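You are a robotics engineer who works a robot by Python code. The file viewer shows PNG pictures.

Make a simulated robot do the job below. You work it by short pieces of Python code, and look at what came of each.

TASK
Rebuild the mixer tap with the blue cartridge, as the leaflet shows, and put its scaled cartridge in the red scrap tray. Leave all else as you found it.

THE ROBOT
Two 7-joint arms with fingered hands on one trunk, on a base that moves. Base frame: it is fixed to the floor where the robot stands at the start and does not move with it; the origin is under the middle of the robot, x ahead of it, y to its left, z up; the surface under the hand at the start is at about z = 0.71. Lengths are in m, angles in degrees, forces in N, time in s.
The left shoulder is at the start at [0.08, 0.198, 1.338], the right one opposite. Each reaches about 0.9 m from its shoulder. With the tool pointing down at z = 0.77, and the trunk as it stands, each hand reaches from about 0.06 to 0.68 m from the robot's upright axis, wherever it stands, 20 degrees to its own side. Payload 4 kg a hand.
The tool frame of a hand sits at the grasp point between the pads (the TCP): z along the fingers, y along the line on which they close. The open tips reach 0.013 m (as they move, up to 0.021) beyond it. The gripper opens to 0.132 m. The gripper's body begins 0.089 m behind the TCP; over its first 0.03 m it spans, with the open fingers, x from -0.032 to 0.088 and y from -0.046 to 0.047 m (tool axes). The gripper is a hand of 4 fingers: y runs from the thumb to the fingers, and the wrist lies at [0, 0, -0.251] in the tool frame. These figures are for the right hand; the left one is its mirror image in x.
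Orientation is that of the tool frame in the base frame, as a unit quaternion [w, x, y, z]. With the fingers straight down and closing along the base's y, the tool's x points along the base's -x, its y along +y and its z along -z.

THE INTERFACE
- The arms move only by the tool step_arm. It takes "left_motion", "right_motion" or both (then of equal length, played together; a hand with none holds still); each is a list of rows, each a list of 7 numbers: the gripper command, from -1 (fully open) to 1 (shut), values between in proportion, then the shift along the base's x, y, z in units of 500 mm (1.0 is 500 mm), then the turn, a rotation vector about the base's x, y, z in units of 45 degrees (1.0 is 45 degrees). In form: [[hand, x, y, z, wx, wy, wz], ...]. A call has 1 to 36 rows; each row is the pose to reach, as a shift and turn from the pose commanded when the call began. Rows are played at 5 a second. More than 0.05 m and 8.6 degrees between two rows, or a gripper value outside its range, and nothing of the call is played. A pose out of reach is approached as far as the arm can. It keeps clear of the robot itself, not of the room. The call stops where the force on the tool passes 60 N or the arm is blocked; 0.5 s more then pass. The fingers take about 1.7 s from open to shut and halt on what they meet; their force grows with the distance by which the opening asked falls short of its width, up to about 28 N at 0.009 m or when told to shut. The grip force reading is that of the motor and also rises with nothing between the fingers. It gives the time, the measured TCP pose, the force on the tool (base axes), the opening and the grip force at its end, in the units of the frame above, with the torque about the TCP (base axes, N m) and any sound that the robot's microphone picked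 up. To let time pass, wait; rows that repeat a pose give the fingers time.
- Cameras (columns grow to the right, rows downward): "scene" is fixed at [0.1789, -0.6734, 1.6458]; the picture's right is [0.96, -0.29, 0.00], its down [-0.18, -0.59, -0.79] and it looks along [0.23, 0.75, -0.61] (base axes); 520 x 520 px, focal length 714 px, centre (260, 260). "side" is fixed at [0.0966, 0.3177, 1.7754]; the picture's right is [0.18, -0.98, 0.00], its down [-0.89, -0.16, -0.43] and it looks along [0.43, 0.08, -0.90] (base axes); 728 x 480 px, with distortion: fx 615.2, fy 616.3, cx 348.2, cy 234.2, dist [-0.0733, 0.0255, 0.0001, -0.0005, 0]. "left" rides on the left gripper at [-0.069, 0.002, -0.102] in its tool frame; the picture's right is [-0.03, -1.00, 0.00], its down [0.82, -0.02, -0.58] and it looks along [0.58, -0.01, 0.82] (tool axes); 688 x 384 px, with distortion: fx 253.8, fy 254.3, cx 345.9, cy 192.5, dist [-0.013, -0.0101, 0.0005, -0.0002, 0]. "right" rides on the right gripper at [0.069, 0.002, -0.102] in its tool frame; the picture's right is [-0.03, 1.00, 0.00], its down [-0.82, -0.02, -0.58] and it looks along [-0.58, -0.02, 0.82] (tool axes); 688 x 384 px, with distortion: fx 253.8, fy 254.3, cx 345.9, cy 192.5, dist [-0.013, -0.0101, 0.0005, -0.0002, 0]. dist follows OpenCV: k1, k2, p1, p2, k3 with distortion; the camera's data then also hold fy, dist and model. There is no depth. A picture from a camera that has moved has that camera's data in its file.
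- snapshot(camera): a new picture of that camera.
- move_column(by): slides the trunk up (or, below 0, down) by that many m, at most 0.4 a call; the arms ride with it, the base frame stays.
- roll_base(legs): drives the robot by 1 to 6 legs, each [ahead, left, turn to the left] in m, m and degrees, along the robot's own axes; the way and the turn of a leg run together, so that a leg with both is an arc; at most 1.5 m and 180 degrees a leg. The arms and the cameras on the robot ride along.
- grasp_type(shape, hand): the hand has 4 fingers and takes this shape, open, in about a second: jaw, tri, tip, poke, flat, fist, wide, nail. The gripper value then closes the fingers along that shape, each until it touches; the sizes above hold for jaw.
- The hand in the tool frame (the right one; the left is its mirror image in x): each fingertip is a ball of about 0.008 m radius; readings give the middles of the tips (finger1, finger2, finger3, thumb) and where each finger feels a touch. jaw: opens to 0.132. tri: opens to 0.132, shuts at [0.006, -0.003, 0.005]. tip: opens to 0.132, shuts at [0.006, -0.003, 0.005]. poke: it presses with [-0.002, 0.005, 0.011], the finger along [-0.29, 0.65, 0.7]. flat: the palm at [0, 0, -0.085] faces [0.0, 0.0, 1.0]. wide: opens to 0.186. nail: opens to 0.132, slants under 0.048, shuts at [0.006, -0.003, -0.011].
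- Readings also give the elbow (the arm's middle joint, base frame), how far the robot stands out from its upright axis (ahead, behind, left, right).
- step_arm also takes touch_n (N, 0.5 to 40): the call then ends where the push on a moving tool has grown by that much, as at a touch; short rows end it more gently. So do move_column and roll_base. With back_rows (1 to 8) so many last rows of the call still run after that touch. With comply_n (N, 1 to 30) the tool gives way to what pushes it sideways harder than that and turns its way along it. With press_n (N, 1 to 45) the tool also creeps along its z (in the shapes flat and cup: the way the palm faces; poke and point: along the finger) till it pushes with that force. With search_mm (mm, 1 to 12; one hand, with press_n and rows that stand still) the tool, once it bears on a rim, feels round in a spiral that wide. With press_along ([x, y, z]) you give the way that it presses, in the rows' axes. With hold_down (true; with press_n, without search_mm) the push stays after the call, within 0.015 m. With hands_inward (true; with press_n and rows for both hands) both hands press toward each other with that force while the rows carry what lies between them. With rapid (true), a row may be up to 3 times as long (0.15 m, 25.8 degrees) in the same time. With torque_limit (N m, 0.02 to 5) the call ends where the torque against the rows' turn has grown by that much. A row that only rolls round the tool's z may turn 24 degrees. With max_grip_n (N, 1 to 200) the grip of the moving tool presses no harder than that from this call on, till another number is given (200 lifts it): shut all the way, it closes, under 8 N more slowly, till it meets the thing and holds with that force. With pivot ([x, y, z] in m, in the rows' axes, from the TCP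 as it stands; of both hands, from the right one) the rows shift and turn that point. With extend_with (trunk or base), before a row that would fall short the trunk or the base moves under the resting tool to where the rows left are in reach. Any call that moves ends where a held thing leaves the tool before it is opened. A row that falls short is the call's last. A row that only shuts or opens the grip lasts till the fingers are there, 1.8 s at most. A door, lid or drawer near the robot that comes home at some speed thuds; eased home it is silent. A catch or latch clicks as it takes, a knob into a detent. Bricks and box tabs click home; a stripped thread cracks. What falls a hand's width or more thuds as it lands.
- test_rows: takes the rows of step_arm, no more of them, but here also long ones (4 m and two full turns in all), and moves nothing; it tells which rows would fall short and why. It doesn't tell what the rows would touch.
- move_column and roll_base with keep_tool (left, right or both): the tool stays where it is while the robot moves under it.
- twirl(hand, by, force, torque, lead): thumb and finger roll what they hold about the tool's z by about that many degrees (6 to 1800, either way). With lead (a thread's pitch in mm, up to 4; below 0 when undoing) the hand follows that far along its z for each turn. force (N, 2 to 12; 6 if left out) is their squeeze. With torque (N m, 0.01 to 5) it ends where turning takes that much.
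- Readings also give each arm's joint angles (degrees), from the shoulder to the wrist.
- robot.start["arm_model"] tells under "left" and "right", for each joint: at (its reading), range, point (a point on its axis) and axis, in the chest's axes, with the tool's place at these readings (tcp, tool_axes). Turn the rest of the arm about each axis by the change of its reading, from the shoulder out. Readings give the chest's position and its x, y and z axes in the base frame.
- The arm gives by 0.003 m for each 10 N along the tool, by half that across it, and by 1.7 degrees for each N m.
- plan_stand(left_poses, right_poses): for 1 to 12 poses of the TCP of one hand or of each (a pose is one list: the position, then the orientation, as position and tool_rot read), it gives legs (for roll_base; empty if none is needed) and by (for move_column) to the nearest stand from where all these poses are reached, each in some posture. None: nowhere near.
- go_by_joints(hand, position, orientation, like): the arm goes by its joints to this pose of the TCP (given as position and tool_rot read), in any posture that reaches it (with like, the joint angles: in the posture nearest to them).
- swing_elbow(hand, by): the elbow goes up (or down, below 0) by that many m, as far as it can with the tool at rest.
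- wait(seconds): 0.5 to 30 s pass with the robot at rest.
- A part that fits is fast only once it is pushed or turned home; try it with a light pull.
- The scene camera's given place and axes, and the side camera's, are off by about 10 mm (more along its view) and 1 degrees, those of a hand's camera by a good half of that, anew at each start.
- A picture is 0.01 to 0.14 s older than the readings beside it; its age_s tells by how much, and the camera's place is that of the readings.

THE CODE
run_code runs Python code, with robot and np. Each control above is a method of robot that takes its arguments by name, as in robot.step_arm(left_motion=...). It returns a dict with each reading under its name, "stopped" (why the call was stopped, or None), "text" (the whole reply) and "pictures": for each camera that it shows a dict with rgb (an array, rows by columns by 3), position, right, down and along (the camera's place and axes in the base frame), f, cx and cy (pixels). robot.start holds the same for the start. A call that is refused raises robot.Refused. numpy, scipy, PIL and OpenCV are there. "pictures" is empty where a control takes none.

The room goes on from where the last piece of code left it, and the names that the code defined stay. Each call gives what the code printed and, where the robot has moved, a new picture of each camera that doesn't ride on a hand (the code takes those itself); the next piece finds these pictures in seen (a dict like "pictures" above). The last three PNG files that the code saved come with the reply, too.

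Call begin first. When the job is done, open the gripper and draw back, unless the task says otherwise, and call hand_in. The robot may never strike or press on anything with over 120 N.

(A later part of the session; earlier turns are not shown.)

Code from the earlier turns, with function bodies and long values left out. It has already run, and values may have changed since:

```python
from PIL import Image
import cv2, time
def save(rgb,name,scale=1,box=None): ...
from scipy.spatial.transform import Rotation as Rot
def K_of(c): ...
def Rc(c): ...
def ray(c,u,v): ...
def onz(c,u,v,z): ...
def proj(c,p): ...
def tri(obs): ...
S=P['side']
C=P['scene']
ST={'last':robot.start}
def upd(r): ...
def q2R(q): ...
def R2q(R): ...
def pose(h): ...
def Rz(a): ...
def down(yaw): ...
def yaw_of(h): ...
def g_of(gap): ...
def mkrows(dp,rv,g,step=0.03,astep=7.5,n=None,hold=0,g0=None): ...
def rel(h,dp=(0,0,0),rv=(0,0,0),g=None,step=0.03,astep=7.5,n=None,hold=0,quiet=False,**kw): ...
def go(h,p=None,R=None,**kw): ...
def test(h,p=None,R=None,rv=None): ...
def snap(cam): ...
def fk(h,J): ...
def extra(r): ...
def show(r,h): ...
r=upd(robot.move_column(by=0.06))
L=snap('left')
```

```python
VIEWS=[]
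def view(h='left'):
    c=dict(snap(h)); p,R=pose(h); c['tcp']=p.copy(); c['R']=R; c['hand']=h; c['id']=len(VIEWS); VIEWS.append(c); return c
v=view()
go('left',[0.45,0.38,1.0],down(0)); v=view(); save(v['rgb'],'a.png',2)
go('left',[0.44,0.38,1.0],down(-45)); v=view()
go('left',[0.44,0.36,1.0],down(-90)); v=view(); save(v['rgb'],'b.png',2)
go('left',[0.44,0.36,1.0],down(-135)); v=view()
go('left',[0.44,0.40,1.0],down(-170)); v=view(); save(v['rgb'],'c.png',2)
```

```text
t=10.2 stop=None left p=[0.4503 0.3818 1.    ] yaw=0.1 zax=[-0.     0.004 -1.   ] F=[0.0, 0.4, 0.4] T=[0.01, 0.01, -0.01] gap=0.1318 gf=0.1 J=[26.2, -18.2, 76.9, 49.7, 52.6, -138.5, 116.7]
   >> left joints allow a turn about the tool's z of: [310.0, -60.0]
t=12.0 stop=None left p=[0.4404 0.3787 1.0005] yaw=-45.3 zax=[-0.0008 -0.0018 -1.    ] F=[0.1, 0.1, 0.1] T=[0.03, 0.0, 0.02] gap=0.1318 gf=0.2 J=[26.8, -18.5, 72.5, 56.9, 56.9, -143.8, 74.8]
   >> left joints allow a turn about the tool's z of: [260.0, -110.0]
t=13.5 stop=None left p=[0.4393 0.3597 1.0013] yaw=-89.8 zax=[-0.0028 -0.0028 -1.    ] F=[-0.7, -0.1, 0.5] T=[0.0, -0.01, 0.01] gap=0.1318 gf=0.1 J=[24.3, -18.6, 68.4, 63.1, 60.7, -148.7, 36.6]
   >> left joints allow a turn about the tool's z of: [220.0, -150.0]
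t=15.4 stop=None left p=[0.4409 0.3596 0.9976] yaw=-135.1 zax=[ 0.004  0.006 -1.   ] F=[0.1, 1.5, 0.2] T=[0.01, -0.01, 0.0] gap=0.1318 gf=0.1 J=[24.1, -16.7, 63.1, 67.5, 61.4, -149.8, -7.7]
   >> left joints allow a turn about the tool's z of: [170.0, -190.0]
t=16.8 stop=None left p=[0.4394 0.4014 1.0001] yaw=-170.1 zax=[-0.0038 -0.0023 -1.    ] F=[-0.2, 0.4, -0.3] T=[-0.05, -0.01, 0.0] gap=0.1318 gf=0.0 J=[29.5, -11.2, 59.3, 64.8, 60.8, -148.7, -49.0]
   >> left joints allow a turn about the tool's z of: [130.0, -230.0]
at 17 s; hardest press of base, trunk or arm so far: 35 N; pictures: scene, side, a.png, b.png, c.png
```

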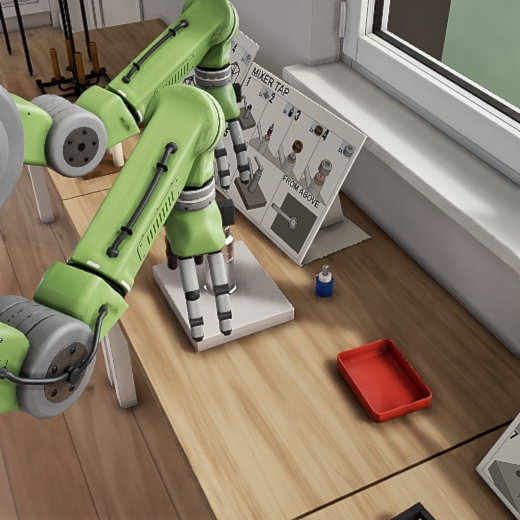

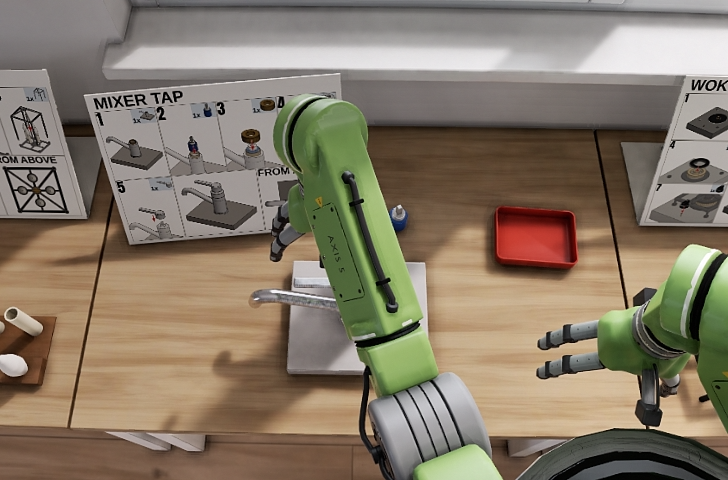

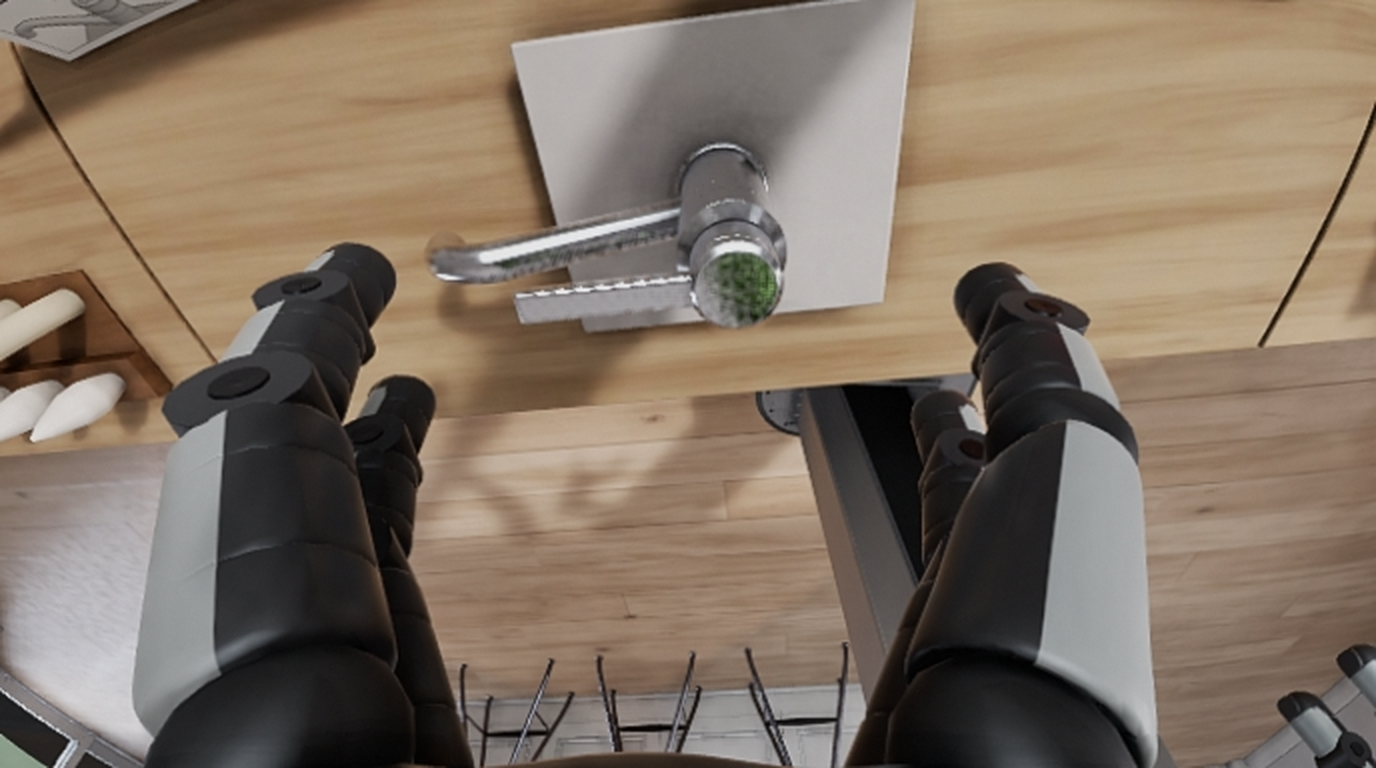

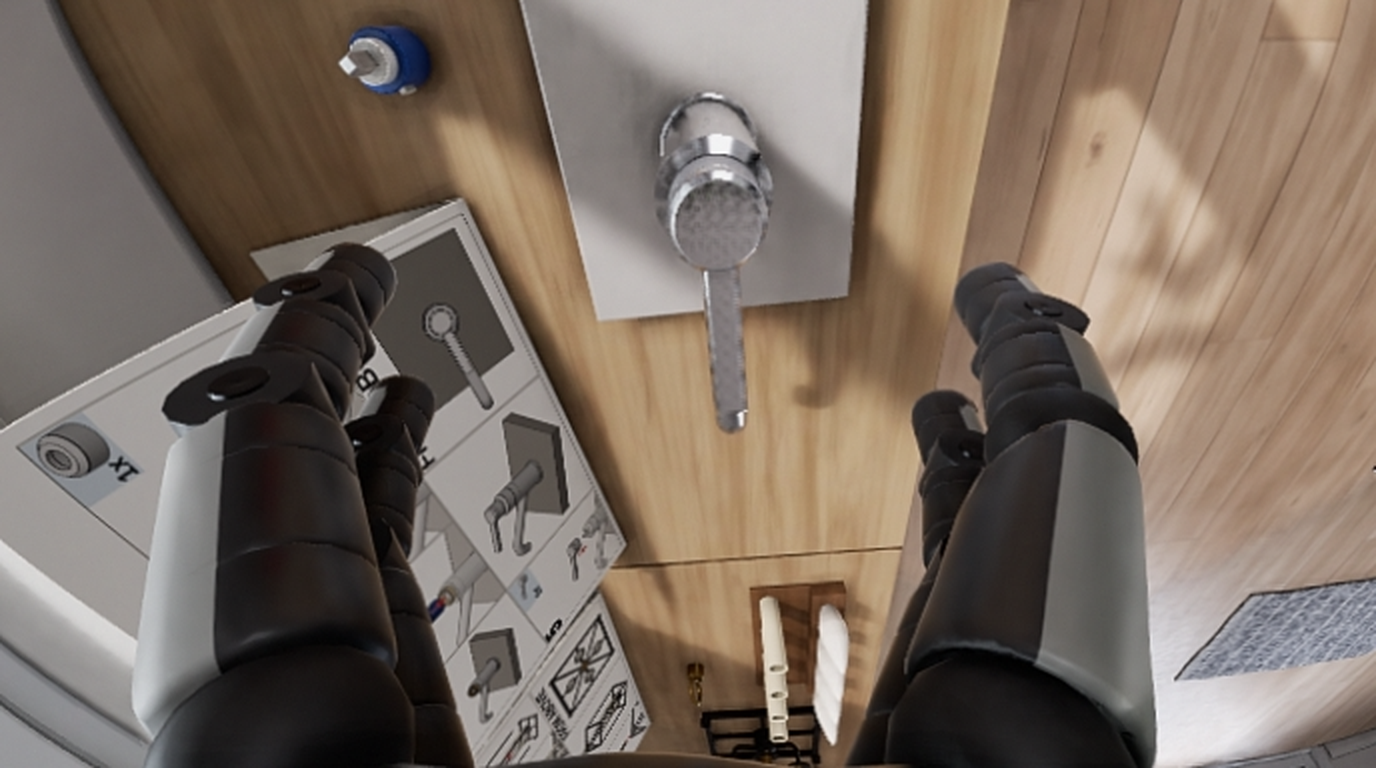

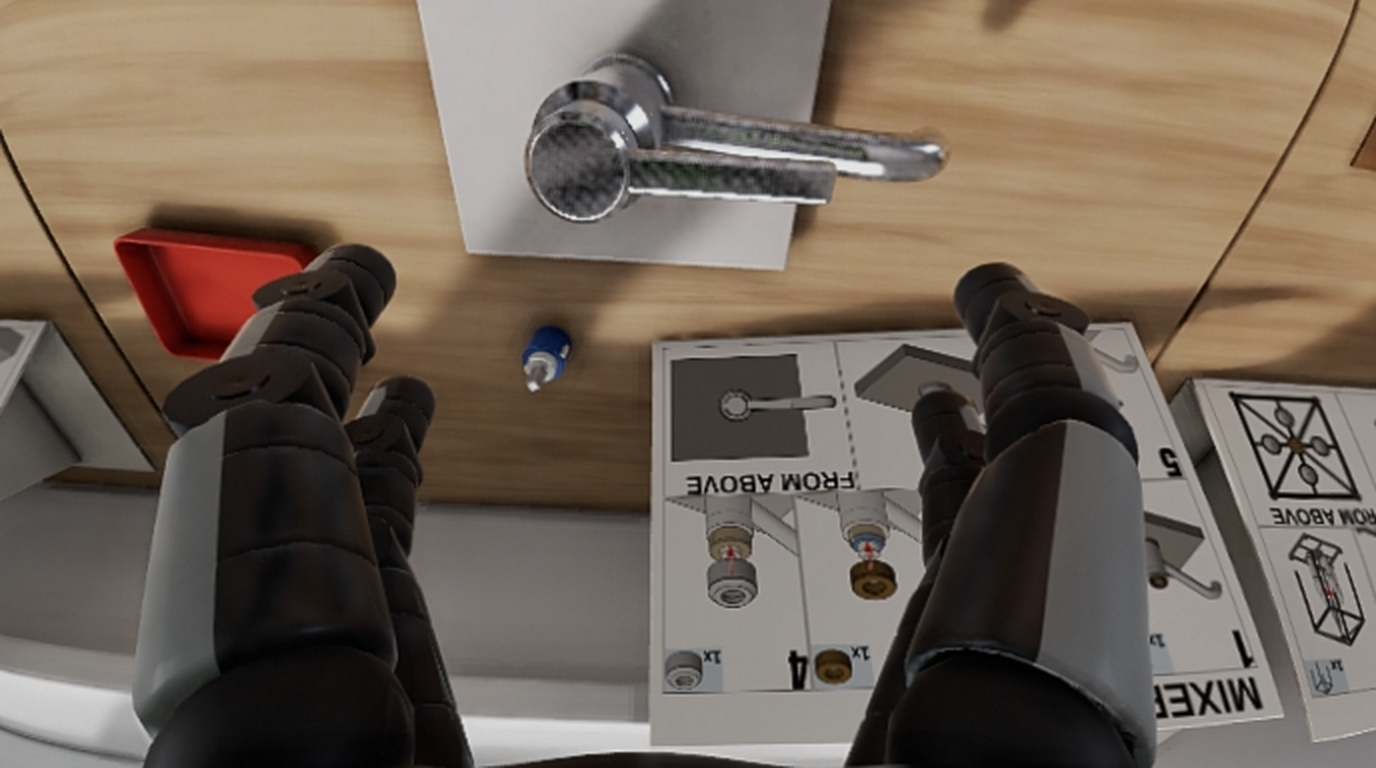

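```python
from scipy.optimize import least_squares
def nominal_mount(c):
    # camera pose in tool frame
    Rm=c['R'].inv().as_matrix()@Rc(c); t=c['R'].inv().apply(np.array(c['position'])-c['tcp']); return Rm,t
for c in VIEWS: 
    Rm,t=nominal_mount(c); print(c['id'],t,Rot.from_matrix(Rm).as_rotvec(degrees=True))
def fingermask():
    m=np.full((384,688),255,np.uint8)
    cv2.fillPoly(m,[np.array([(55,384),(70,190),(160,112),(205,125),(225,190),(245,384)])],0)
    cv2.fillPoly(m,[np.array([(415,384),(450,190),(475,122),(520,125),(555,160),(590,290),(590,384)])],0)
    m[372:]=0
    return m
for i,c in enumerate(VIEWS): save(c['rgb'],f'v{i}.png',2)
save(VIEWS[2]['rgb'],'a.png',2);save(VIEWS[4]['rgb'],'b.png',2)
```

```text
0 [-0.0701  0.0015 -0.101 ] [-27.4135  28.1868 -88.2748]
1 [-0.0685  0.0015 -0.1003] [-27.3299  28.0573 -88.3435]
2 [-0.0673  0.003  -0.1015] [-27.3565  28.0242 -88.3485]
3 [-0.0686  0.0012 -0.1007] [-27.4124  28.1447 -88.1527]
4 [-0.0689  0.0009 -0.101 ] [-27.4006  28.0532 -88.2367]
5 [-0.0687  0.0018 -0.102 ] [-27.4069  28.0718 -88.3259]
at 17 s; hardest press of base, trunk or arm so far: 35 N; pictures: v5.png, a.png, b.png
```

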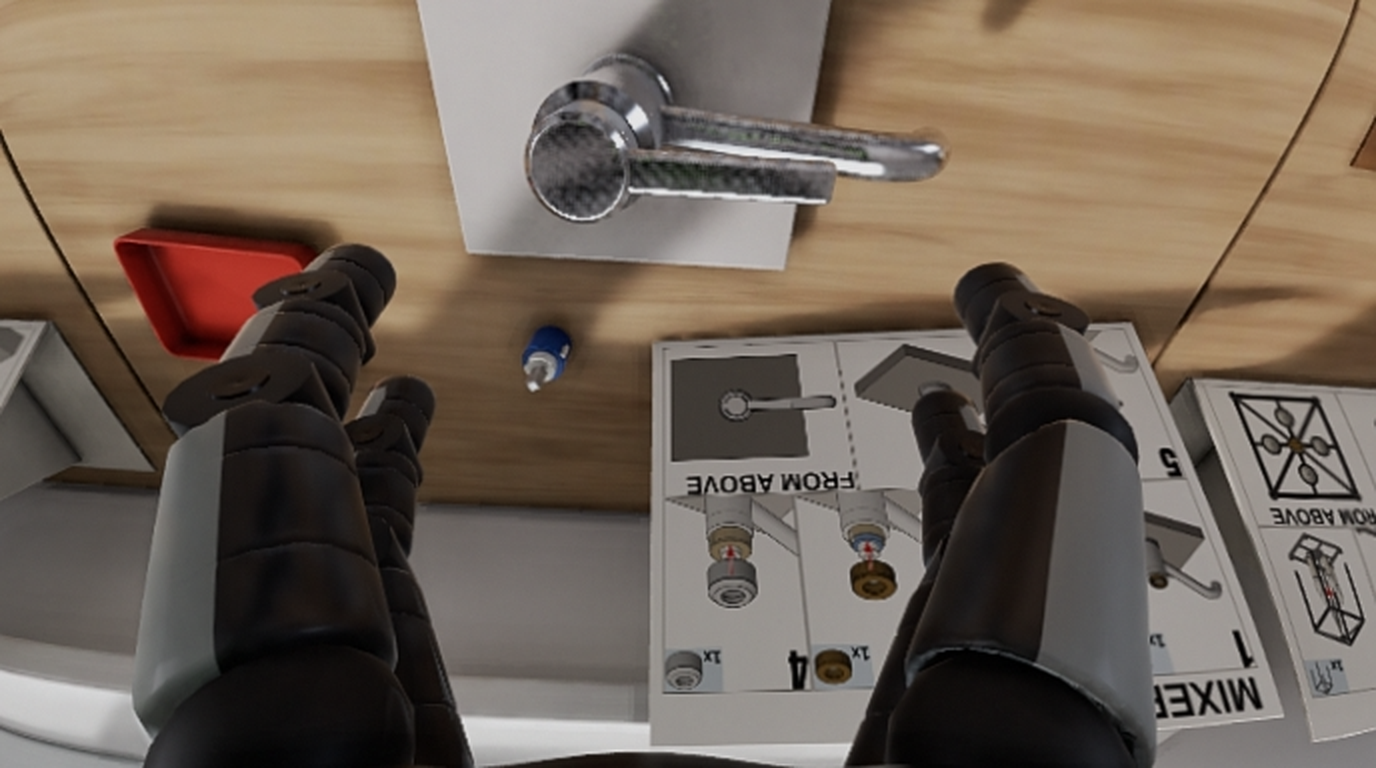

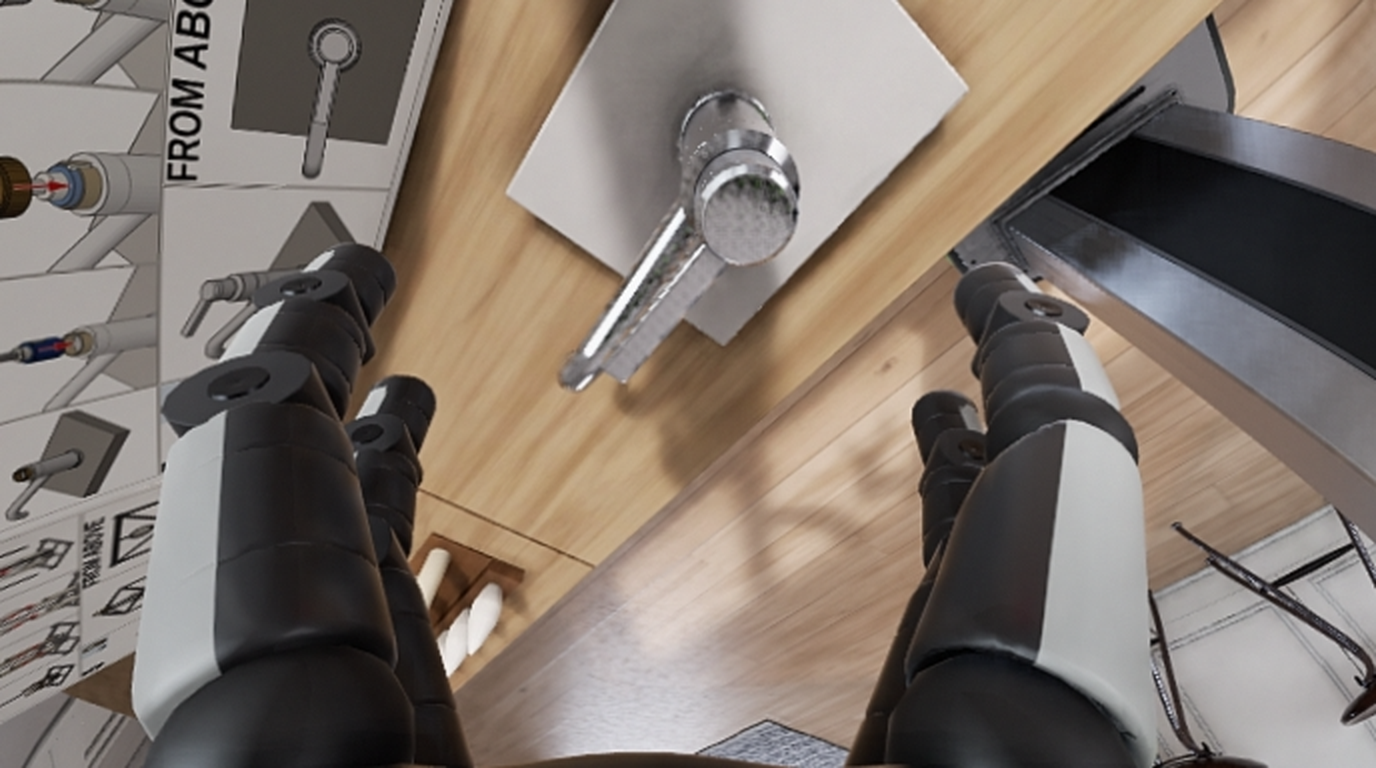

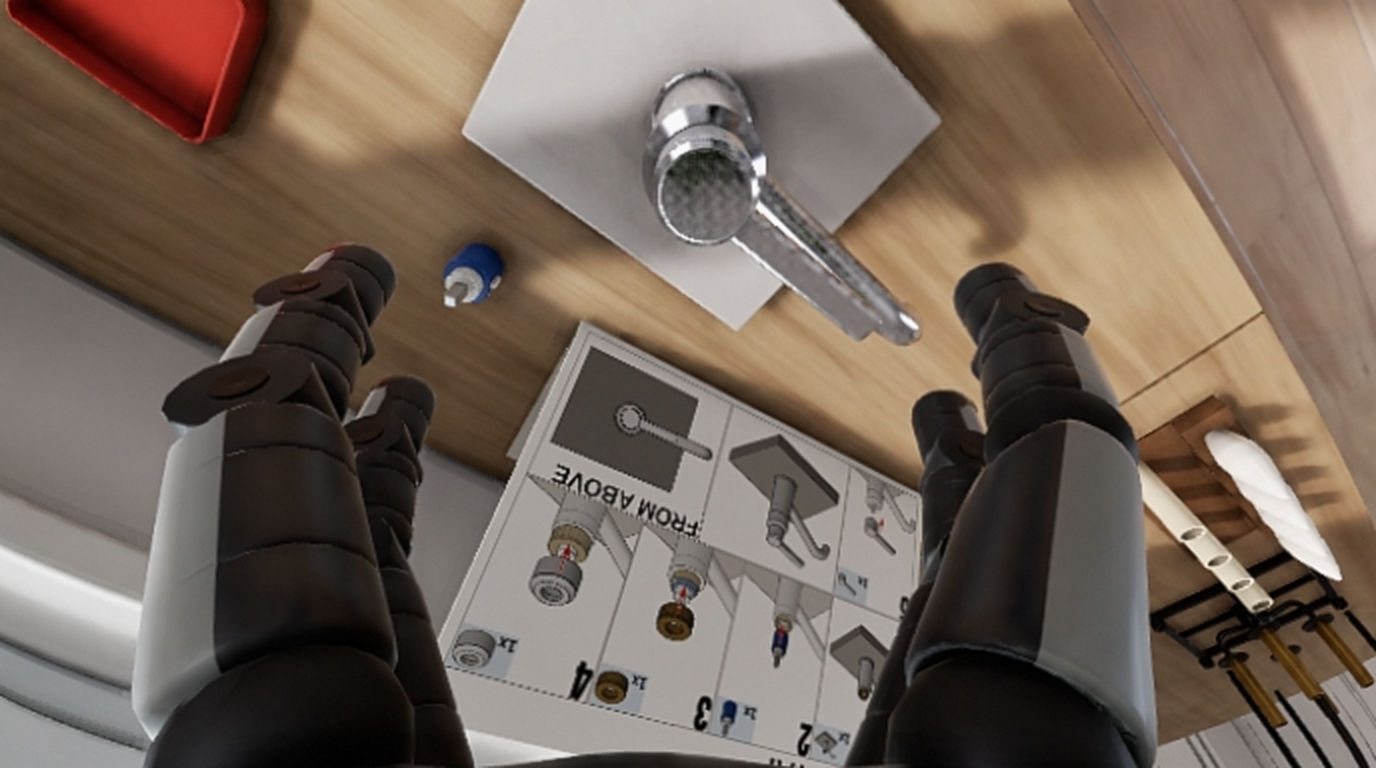

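```python
MOUNT={'left':np.zeros(6),'right':np.zeros(6)}
def cal(c,m=None):
    if m is None: m=MOUNT[c['hand']]
    R=Rc(c); d=dict(c); d['position']=np.array(c['position'])+R@m[:3]
    R2=R@Rot.from_rotvec(m[3:]).as_matrix(); d['right'],d['down'],d['along']=R2[:,0],R2[:,1],R2[:,2]; return d
def h2(u,v): return ((u+0.5)/2-0.5,(v+0.5)/2-0.5)
man={'A':{1:(512,44),2:(506,192),3:(598,321),4:(738,330),5:(783,269)},
'B':{4:(462,133),5:(467,252)},
'C':{0:(1026,172),1:(883,302),2:(968,89)},
'D':{0:(703,208),1:(584,331),2:(724,346),3:(848,296),4:(941,121)},
'Lf':{3:(462,198),4:(582,321),5:(652,343)},
'seam':{2:(597,566),3:(903,547),4:(1262,312)}}
tracks=[]
for k,o in man.items():
    t=[(i,)+h2(*uv) for i,uv in o.items()]; tracks.append(t)
    print(k,tri([(VIEWS[i],u,v) for i,u,v in t]))
NM=len(tracks)
sift=cv2.SIFT_create(contrastThreshold=0.015)
def feats(c):
    if 'kp' not in c:
        g=cv2.cvtColor(np.asarray(c['rgb']).astype(np.uint8),cv2.COLOR_RGB2GRAY)
        k,d=sift.detectAndCompute(g,fingermask()); c['kp']=np.array([x.pt for x in k])-0.25; c['des']=d
    return c['kp'],c['des']
def match(ids,thr=0.008):
    out=[]
    for a in ids:
        for b in ids:
            if b<=a: continue
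            ka,da=feats(VIEWS[a]);kb,db=feats(VIEWS[b]); n=0
            for m1,m2 in cv2.BFMatcher().knnMatch(da,db,k=2):
                if m1.distance<0.72*m2.distance:
                    t=[(a,*ka[m1.queryIdx]),(b,*kb[m1.trainIdx])]
                    try: p,e=tri([(cal(VIEWS[i]),u,v) for i,u,v in t])
                    except Exception: continue
                    if max(e)<thr and -0.1<p[2]<1.0 and np.hypot(p[0]-0.44,p[1]-0.4)>0.1: out.append(t); n+=1
            if n: print((a,b),n,end='; ')
    return out
def BA(tracks,h,w=None):
    pre=[]
    for t in tracks:
        pre.append([(i,np.r_[cv2.undistortPoints(np.array([[[u,v]]],float),*K_of(VIEWS[i]))[0,0],1.]) for i,u,v in t])
    ids=sorted({i for t in tracks for i,_,_ in t})
    def res(m):
        cs={i:cal(VIEWS[i],m) for i in ids}; Rs={i:Rc(cs[i]) for i in ids}; out=[]
        for t in pre:
            A=np.zeros((3,3));b=np.zeros(3)
            for i,x in t:
                d=Rs[i]@x; d/=np.linalg.norm(d); M=np.eye(3)-np.outer(d,d); A+=M; b+=M@cs[i]['position']
            p=np.linalg.solve(A,b)
            for i,x in t:
                q=Rs[i].T@(p-cs[i]['position']); out+=list((q[:2]/q[2]-x[:2])*254)
        return np.r_[out,m[:3]/0.005*0.7,m[3:]/0.01*0.7]
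    s=least_squares(res,MOUNT[h],loss='soft_l1',f_scale=0.7,x_scale=0.01)
    print('median res',np.median(np.abs(s.fun)),'before',np.median(np.abs(res(np.zeros(6)))),'m',s.x[:3],np.degrees(s.x[3:]))
    J=s.jac; print('sd',np.sqrt(np.diag(np.linalg.inv(J.T@J)))*0.7)
    return s.x
auto=match(range(6))
print(len(auto))
m1=BA(tracks,'left'); m2=BA(tracks+auto,'left')
MOUNT['left']=m2
for k,t in zip(man,tracks): print(k,tri([(cal(VIEWS[i]),u,v) for i,u,v in t]))
top={0:(992,35),1:(737,289),2:(748,217),3:(718,225),4:(706,197),5:(578,170)}
print('top',tri([(cal(VIEWS[i]),*h2(*uv)) for i,uv in top.items()]))
```

```text
A (array([0.5107, 0.4918, 0.7262]), [0.0041, 0.004, 0.0021, 0.0032, 0.005])
B (array([0.5409, 0.2477, 0.7329]), [0.0008, 0.0008])
C (array([0.3476, 0.2285, 0.7381]), [0.0015, 0.0015, 0.0011])
D (array([0.3093, 0.4651, 0.7273]), [0.0021, 0.0041, 0.0024, 0.0004, 0.004])
Lf (array([0.6089, 0.3983, 0.7062]), [0.0033, 0.0012, 0.0023])
seam (array([0.1477, 0.8399, 0.6807]), [0.0009, 0.0015, 0.0007])
(0, 1) 62; (0, 2) 13; (0, 3) 14; (0, 4) 3; (0, 5) 1; (1, 2) 9; (1, 3) 7; (1, 4) 1; (1, 5) 8; (2, 3) 51; (2, 4) 36; (2, 5) 21; (3, 4) 67; (3, 5) 25; (4, 5) 63; 381
median res 0.3583584627901355 before 0.5546254082453936 m [0.0045 0.0025 0.0026] [ 0.0866  0.1749 -0.5948]
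sd [0.0022 0.004  0.005  0.0058 0.0061 0.0069]
median res 0.1624796453663252 before 0.4566511498178982 m [ 0.0046 -0.0524  0.0716] [-0.5332 -0.0622  0.0703]
sd [0.0005 0.0122 0.0176 0.0008 0.0017 0.0023]
A (array([0.5072, 0.4899, 0.6457]), [0.001, 0.0011, 0.0011, 0.001, 0.0005])
B (array([0.5385, 0.2534, 0.6496]), [0.0003, 0.0003])
C (array([0.3464, 0.2273, 0.6552]), [0.0014, 0.0012, 0.0005])
D (array([0.3109, 0.4611, 0.6518]), [0.0019, 0.0026, 0.0006, 0.002, 0.0004])
Lf (array([0.605 , 0.4012, 0.6234]), [0.0002, 0.0001, 0.0003])
seam (array([0.1631, 0.809 , 0.6223]), [0.0015, 0.0023, 0.0008])
top (array([0.4247, 0.357 , 0.8075]), [0.0025, 0.0011, 0.001, 0.0015, 0.0009, 0.0012])
at 17 s; hardest press of base, trunk or arm so far: 35 N; pictures: none, as the robot has not moved
```

```python
MOUNT['left']=m1
print(tri([(cal(VIEWS[5]),*h2(651,745)),(S,341,73),(C,367,136)]))
print(tri([(cal(VIEWS[5]),*h2(1283,717)),(S,84,94),(C,253,62)]))
print(tri([(cal(VIEWS[5]),*h2(1131,322)),(S,130,244)]))
def tilt(yaw,deg):
    # fingers lean away from the camera side (left hand: toward tool +x)
    return down(yaw)*Rot.from_euler('y',deg,degrees=True)
print(tilt(-165,20).apply([0,0,1]))
test('left',[0.52,0.56,0.98],tilt(-165,20))
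```

```text
(array([0.7464, 0.4477, 0.98  ]), [0.0111, 0.0101, 0.0074])
(array([0.6412, 0.8554, 0.978 ]), [0.0118, 0.0052, 0.0122])
(array([0.503 , 0.8189, 0.7029]), [0.0045, 0.0045])
[ 0.3304  0.0885 -0.9397]
every row is in reach
left fingertips at the last pose, as now bent (base frame): [[0.525, 0.484, 0.97], [0.557, 0.493, 0.983], [0.519, 0.636, 0.982], [0.486, 0.627, 0.97]]
at 17 s; hardest press of base, trunk or arm so far: 35 N; pictures: scene, side
```

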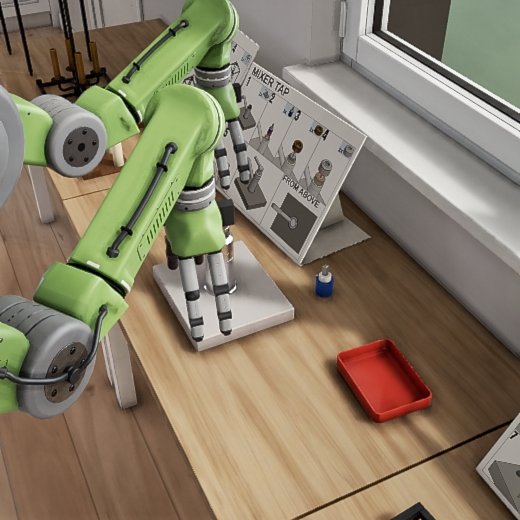

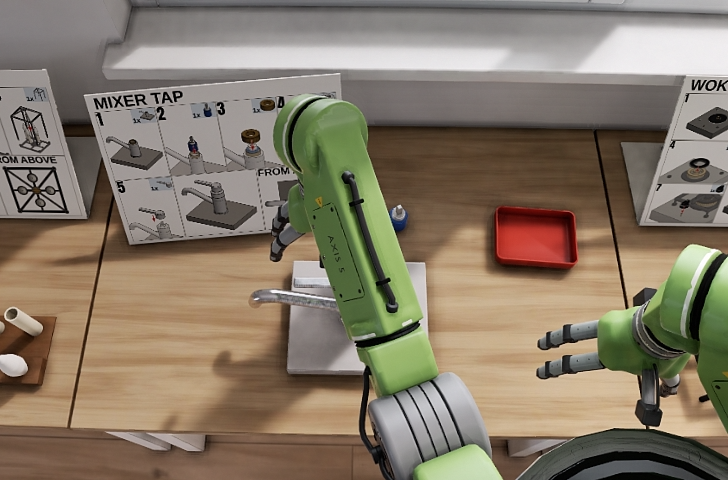

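```python
def view(h='left',w=0.5):
    if w: upd(robot.wait(seconds=w))
    c=dict(snap(h)); p,R=pose(h); c['tcp']=p.copy(); c['R']=R; c['hand']=h; c['id']=len(VIEWS); VIEWS.append(c); return c
def flip(c): return np.asarray(c['rgb'])[::-1,::-1]
go('left',[0.54,0.53,0.98],tilt(-165,20)); v=view(); save(flip(v),'a.png',2)
go('left',[0.565,0.63,0.95],tilt(-165,20)); v=view(); save(flip(v),'b.png',4,(190,20,500,330))
print(nominal_mount(v)[1])
```

```text
t=18.6 stop=None left p=[0.5406 0.5291 0.9796] yaw=-164.7 zax=[ 0.3298  0.09   -0.9398] F=[0.9, 0.3, -0.1] T=[-0.02, 0.0, 0.03] gap=0.1318 gf=0.1 J=[39.3, 13.2, 32.3, 61.6, 42.3, -107.6, -78.5]
   >> left joints allow a turn about the tool's z of: [90.0, -260.0]
t=20.5 stop=None left p=[0.5663 0.6296 0.9481] yaw=-165.3 zax=[ 0.3362  0.0871 -0.9378] F=[0.6, 0.3, -0.7] T=[0.0, -0.01, -0.01] gap=0.1318 gf=0.1 J=[45.6, 40.6, 12.8, 37.4, 36.2, -87.1, -96.9]
   >> left joints allow a turn about the tool's z of: [70.0, -270.0]
[-0.0688  0.0018 -0.1022]
at 21 s; hardest press of base, trunk or arm so far: 35 N; pictures: scene, side, a.png, b.png
```

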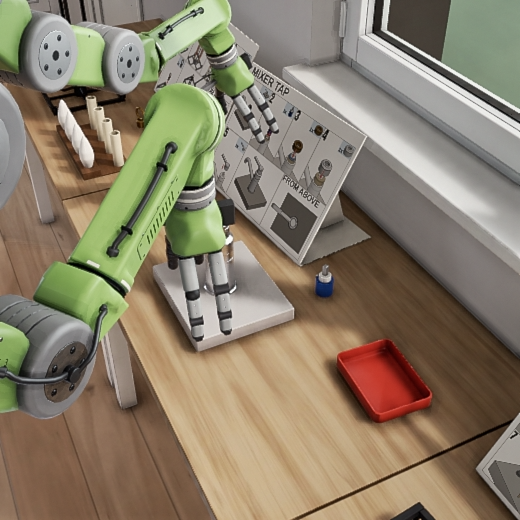

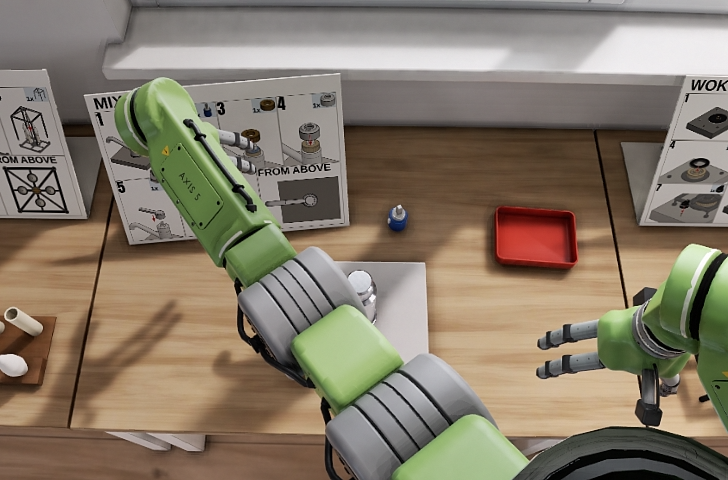

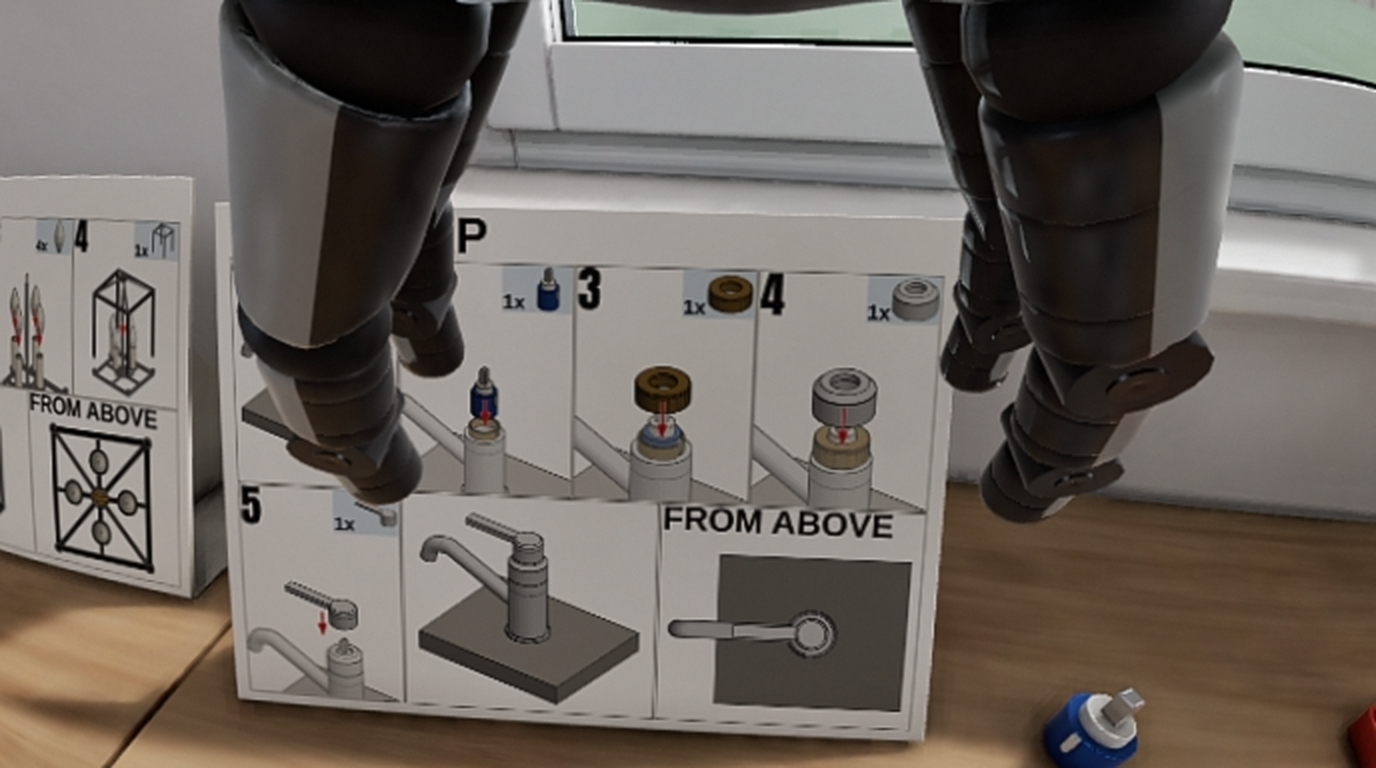

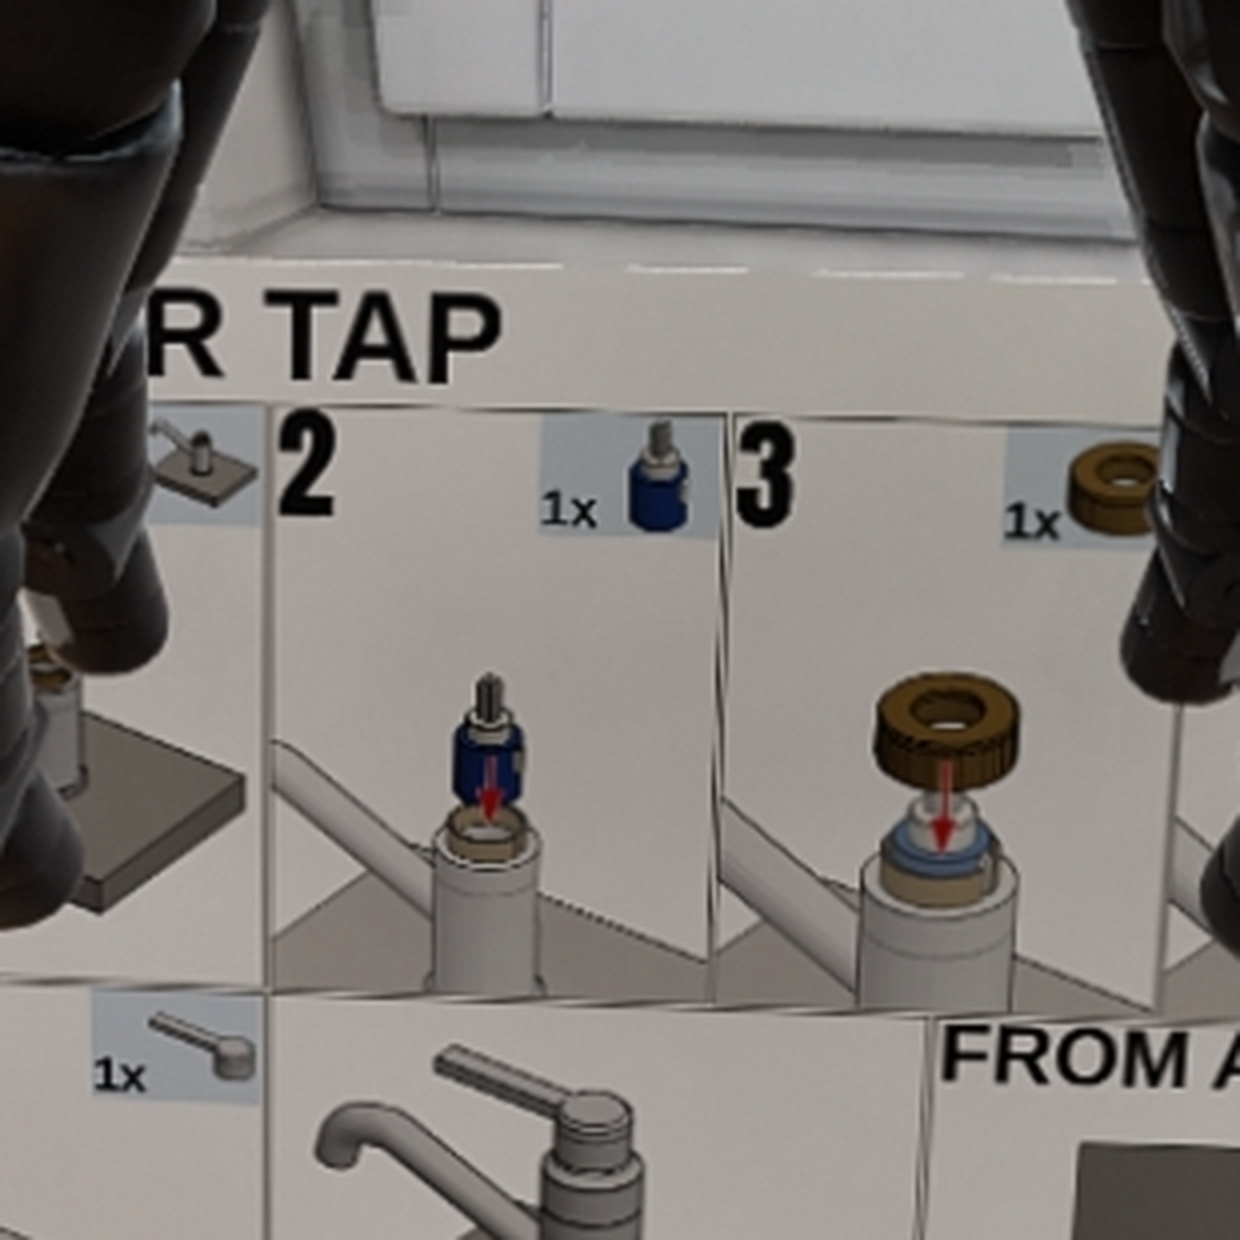

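```python
go('left',[0.50,0.50,0.99],tilt(-165,20)); v=view()
go('left',[0.46,0.40,0.97],tilt(-150,25)); v=view(); save(flip(v),'a.png',2)
go('left',[0.45,0.31,0.97],tilt(-110,20)); v=view(); save(flip(v),'b.png',2)
auto=match(range(len(VIEWS)))
print(len(auto))
MOUNT['left']=m1
m2=BA(tracks+auto,'left'); MOUNT['left']=m2
for k,t in zip(man,tracks): print(k,tri([(cal(VIEWS[i]),u,v) for i,u,v in t]))
print('top',tri([(cal(VIEWS[i]),*h2(*uv)) for i,uv in top.items()]))
```

```text
t=22.7 stop=None left p=[0.4989 0.498  0.992 ] yaw=-165.1 zax=[ 0.3301  0.0869 -0.9399] F=[-0.5, -0.7, -0.1] T=[0.0, 0.01, 0.01] gap=0.1318 gf=0.0 J=[39.7, 0.1, 41.5, 70.4, 46.3, -114.9, -74.9]
   >> left joints allow a turn about the tool's z of: [100.0, -250.0]
t=24.5 stop=None left p=[0.4616 0.4002 0.9696] yaw=-149.9 zax=[ 0.3642  0.2169 -0.9057] F=[-0.5, -0.8, 0.6] T=[0.0, -0.02, -0.02] gap=0.1318 gf=0.1 J=[27.1, -22.7, 43.3, 91.8, 31.8, -105.7, -53.8]
   >> left joints allow a turn about the tool's z of: [120.0, -230.0]
t=26.7 stop=None left p=[0.4484 0.3096 0.9716] yaw=-109.5 zax=[ 0.1137  0.3239 -0.9392] F=[0.2, -1.2, -0.6] T=[0.0, -0.04, 0.0] gap=0.1318 gf=0.1 J=[5.0, -25.5, 54.5, 81.7, 26.1, -126.5, 15.0]
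   >> left joints allow a turn about the tool's z of: [190.0, -160.0]
(0, 1) 62; (0, 2) 13; (0, 3) 14; (0, 4) 2; (0, 5) 1; (0, 8) 1; (0, 10) 2; (1, 2) 9; (1, 3) 7; (1, 4) 1; (1, 5) 7; (1, 6) 2; (1, 9) 1; (2, 3) 51; (2, 4) 36; (2, 5) 19; (2, 6) 45; (2, 7) 53; (2, 8) 28; (2, 9) 23; (2, 10) 67; (3, 4) 67; (3, 5) 25; (3, 6) 26; (3, 7) 15; (3, 8) 28; (3, 9) 33; (3, 10) 87; (4, 5) 63; (4, 6) 77; (4, 7) 59; (4, 8) 75; (4, 9) 93; (4, 10) 87; (5, 6) 113; (5, 7) 91; (5, 8) 112; (5, 9) 63; (5, 10) 36; (6, 7) 297; (6, 8) 273; (6, 9) 96; (6, 10) 36; (7, 8) 237; (7, 9) 76; (7, 10) 41; (8, 9) 106; (8, 10) 49; (9, 10) 96; 2901
median res 0.14572976500198692 before 0.2152973821746588 m [ 0.007   0.0008 -0.0013] [-0.5543 -0.115  -0.3973]
sd [0.0002 0.0002 0.0002 0.0003 0.0003 0.0003]
A (array([0.505 , 0.4887, 0.7421]), [0.0022, 0.0008, 0.0013, 0.0014, 0.001])
B (array([0.5402, 0.2552, 0.7403]), [0.0011, 0.0011])
C (array([0.3466, 0.2273, 0.7465]), [0.0011, 0.0014, 0.0012])
D (array([0.311 , 0.4593, 0.7462]), [0.0013, 0.002, 0.0006, 0.0016, 0.0003])
Lf (array([0.6036, 0.403 , 0.7174]), [0.0006, 0.0007, 0.0012])
seam (array([0.1659, 0.7974, 0.7202]), [0.0009, 0.002, 0.0019])
top (array([0.4242, 0.3572, 0.9007]), [0.0023, 0.0022, 0.0009, 0.0021, 0.0017, 0.0027])
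at 27 s; hardest press of base, trunk or arm so far: 35 N; pictures: scene, side, a.png, b.png
```

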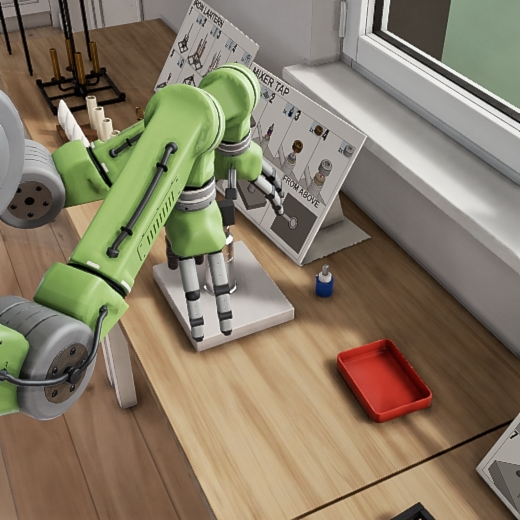

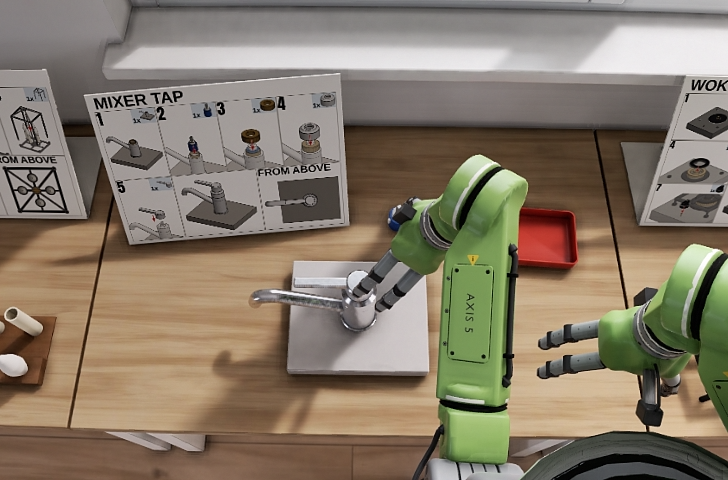

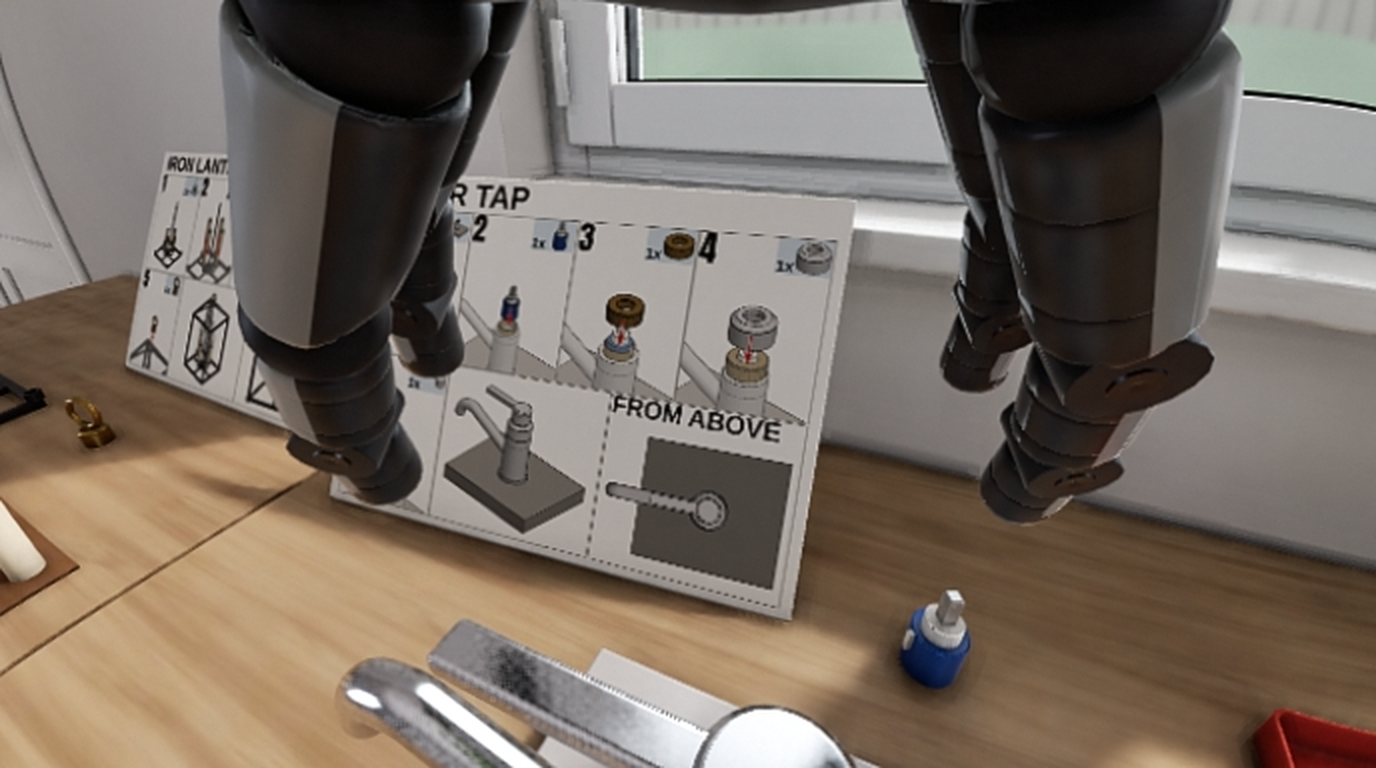

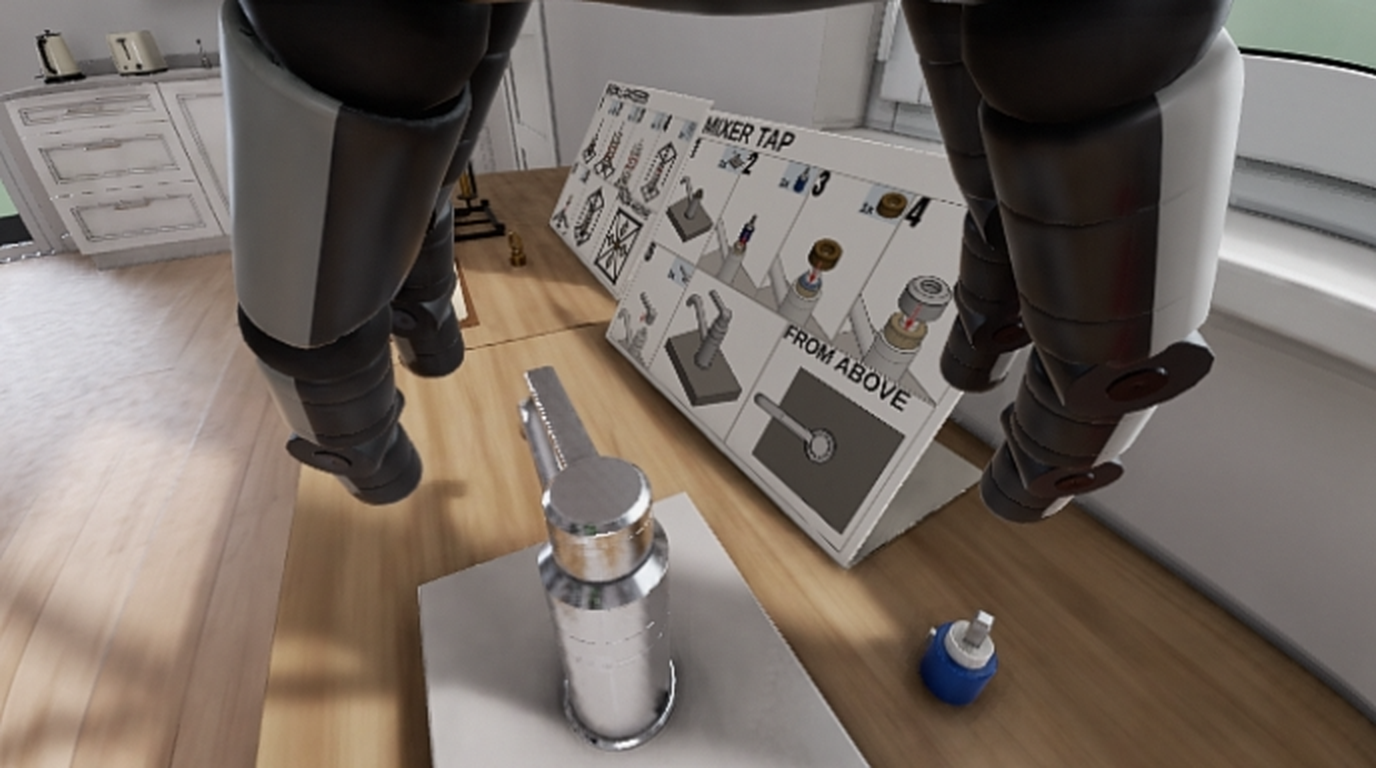

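```python
from PIL import ImageDraw
def circ(cx,cy,z,r,n=48):
    a=np.linspace(0,2*np.pi,n+1); return np.c_[cx+r*np.cos(a),cy+r*np.sin(a),np.full(n+1,z)]
def overlay(c,curves=(),pts=(),center=None,half=70,scale=6,fl=False,raw=False):
    cc=c if raw or 'hand' not in c else cal(c)
    u0,v0=np.round(proj(cc,center)).astype(int) if len(center)==3 else center
    box=(u0-half,v0-half,u0+half,v0+half)
    im=Image.fromarray(np.asarray(c['rgb']).astype(np.uint8)).crop(box).resize((2*half*scale,2*half*scale),Image.BICUBIC)
    d=ImageDraw.Draw(im)
    f=lambda uv:((uv[0]-box[0]+0.5)*scale,(uv[1]-box[1]+0.5)*scale)
    for cv in curves:
        for uv in proj(cc,cv):
            x,y=f(uv); d.ellipse([x-1.2,y-1.2,x+1.2,y+1.2],fill=(255,0,0))
    for p in pts:
        x,y=f(proj(cc,p)); d.line([x-5,y,x+5,y],fill=(0,255,0)); d.line([x,y-5,x,y+5],fill=(0,255,0))
    if fl: im=im.rotate(180)
    return im
def sheet(ims,name,cols=3):
    w=max(i.width for i in ims);h=max(i.height for i in ims); rows=(len(ims)+cols-1)//cols
    o=Image.new('RGB',(w*min(cols,len(ims)),h*rows))
    for k,i in enumerate(ims): o.paste(i,((k%cols)*w,(k//cols)*h))
    o.save(name)
c=VIEWS[10]
tips=[c['tcp']+c['R'].apply(t) for t in ST['last']['left_fingertips']]
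def sph(c,p,r):
    o=cal(c)['position']; d=(p-o)/np.linalg.norm(p-o); a=np.cross(d,[0,0,1.]);a/=np.linalg.norm(a);b=np.cross(d,a)
    t=np.linspace(0,2*np.pi,30); return p+r*(np.outer(np.cos(t),a)+np.outer(np.sin(t),b))
sheet([overlay(c,[sph(c,t,0.008)],[t],t,half=35,scale=6) for t in tips],'a.png',2)
ax=(0.4242,0.3572)
cv=[circ(*ax,0.9007,0.019),circ(*ax,0.745,0.029)]
sheet([overlay(VIEWS[i],cv,[],[*ax,0.85],half=60,scale=4) for i in (1,2,3,4,5,10)],'b.png')
```

```text
at 27 s; hardest press of base, trunk or arm so far: 35 N; pictures: a.png, b.png
```

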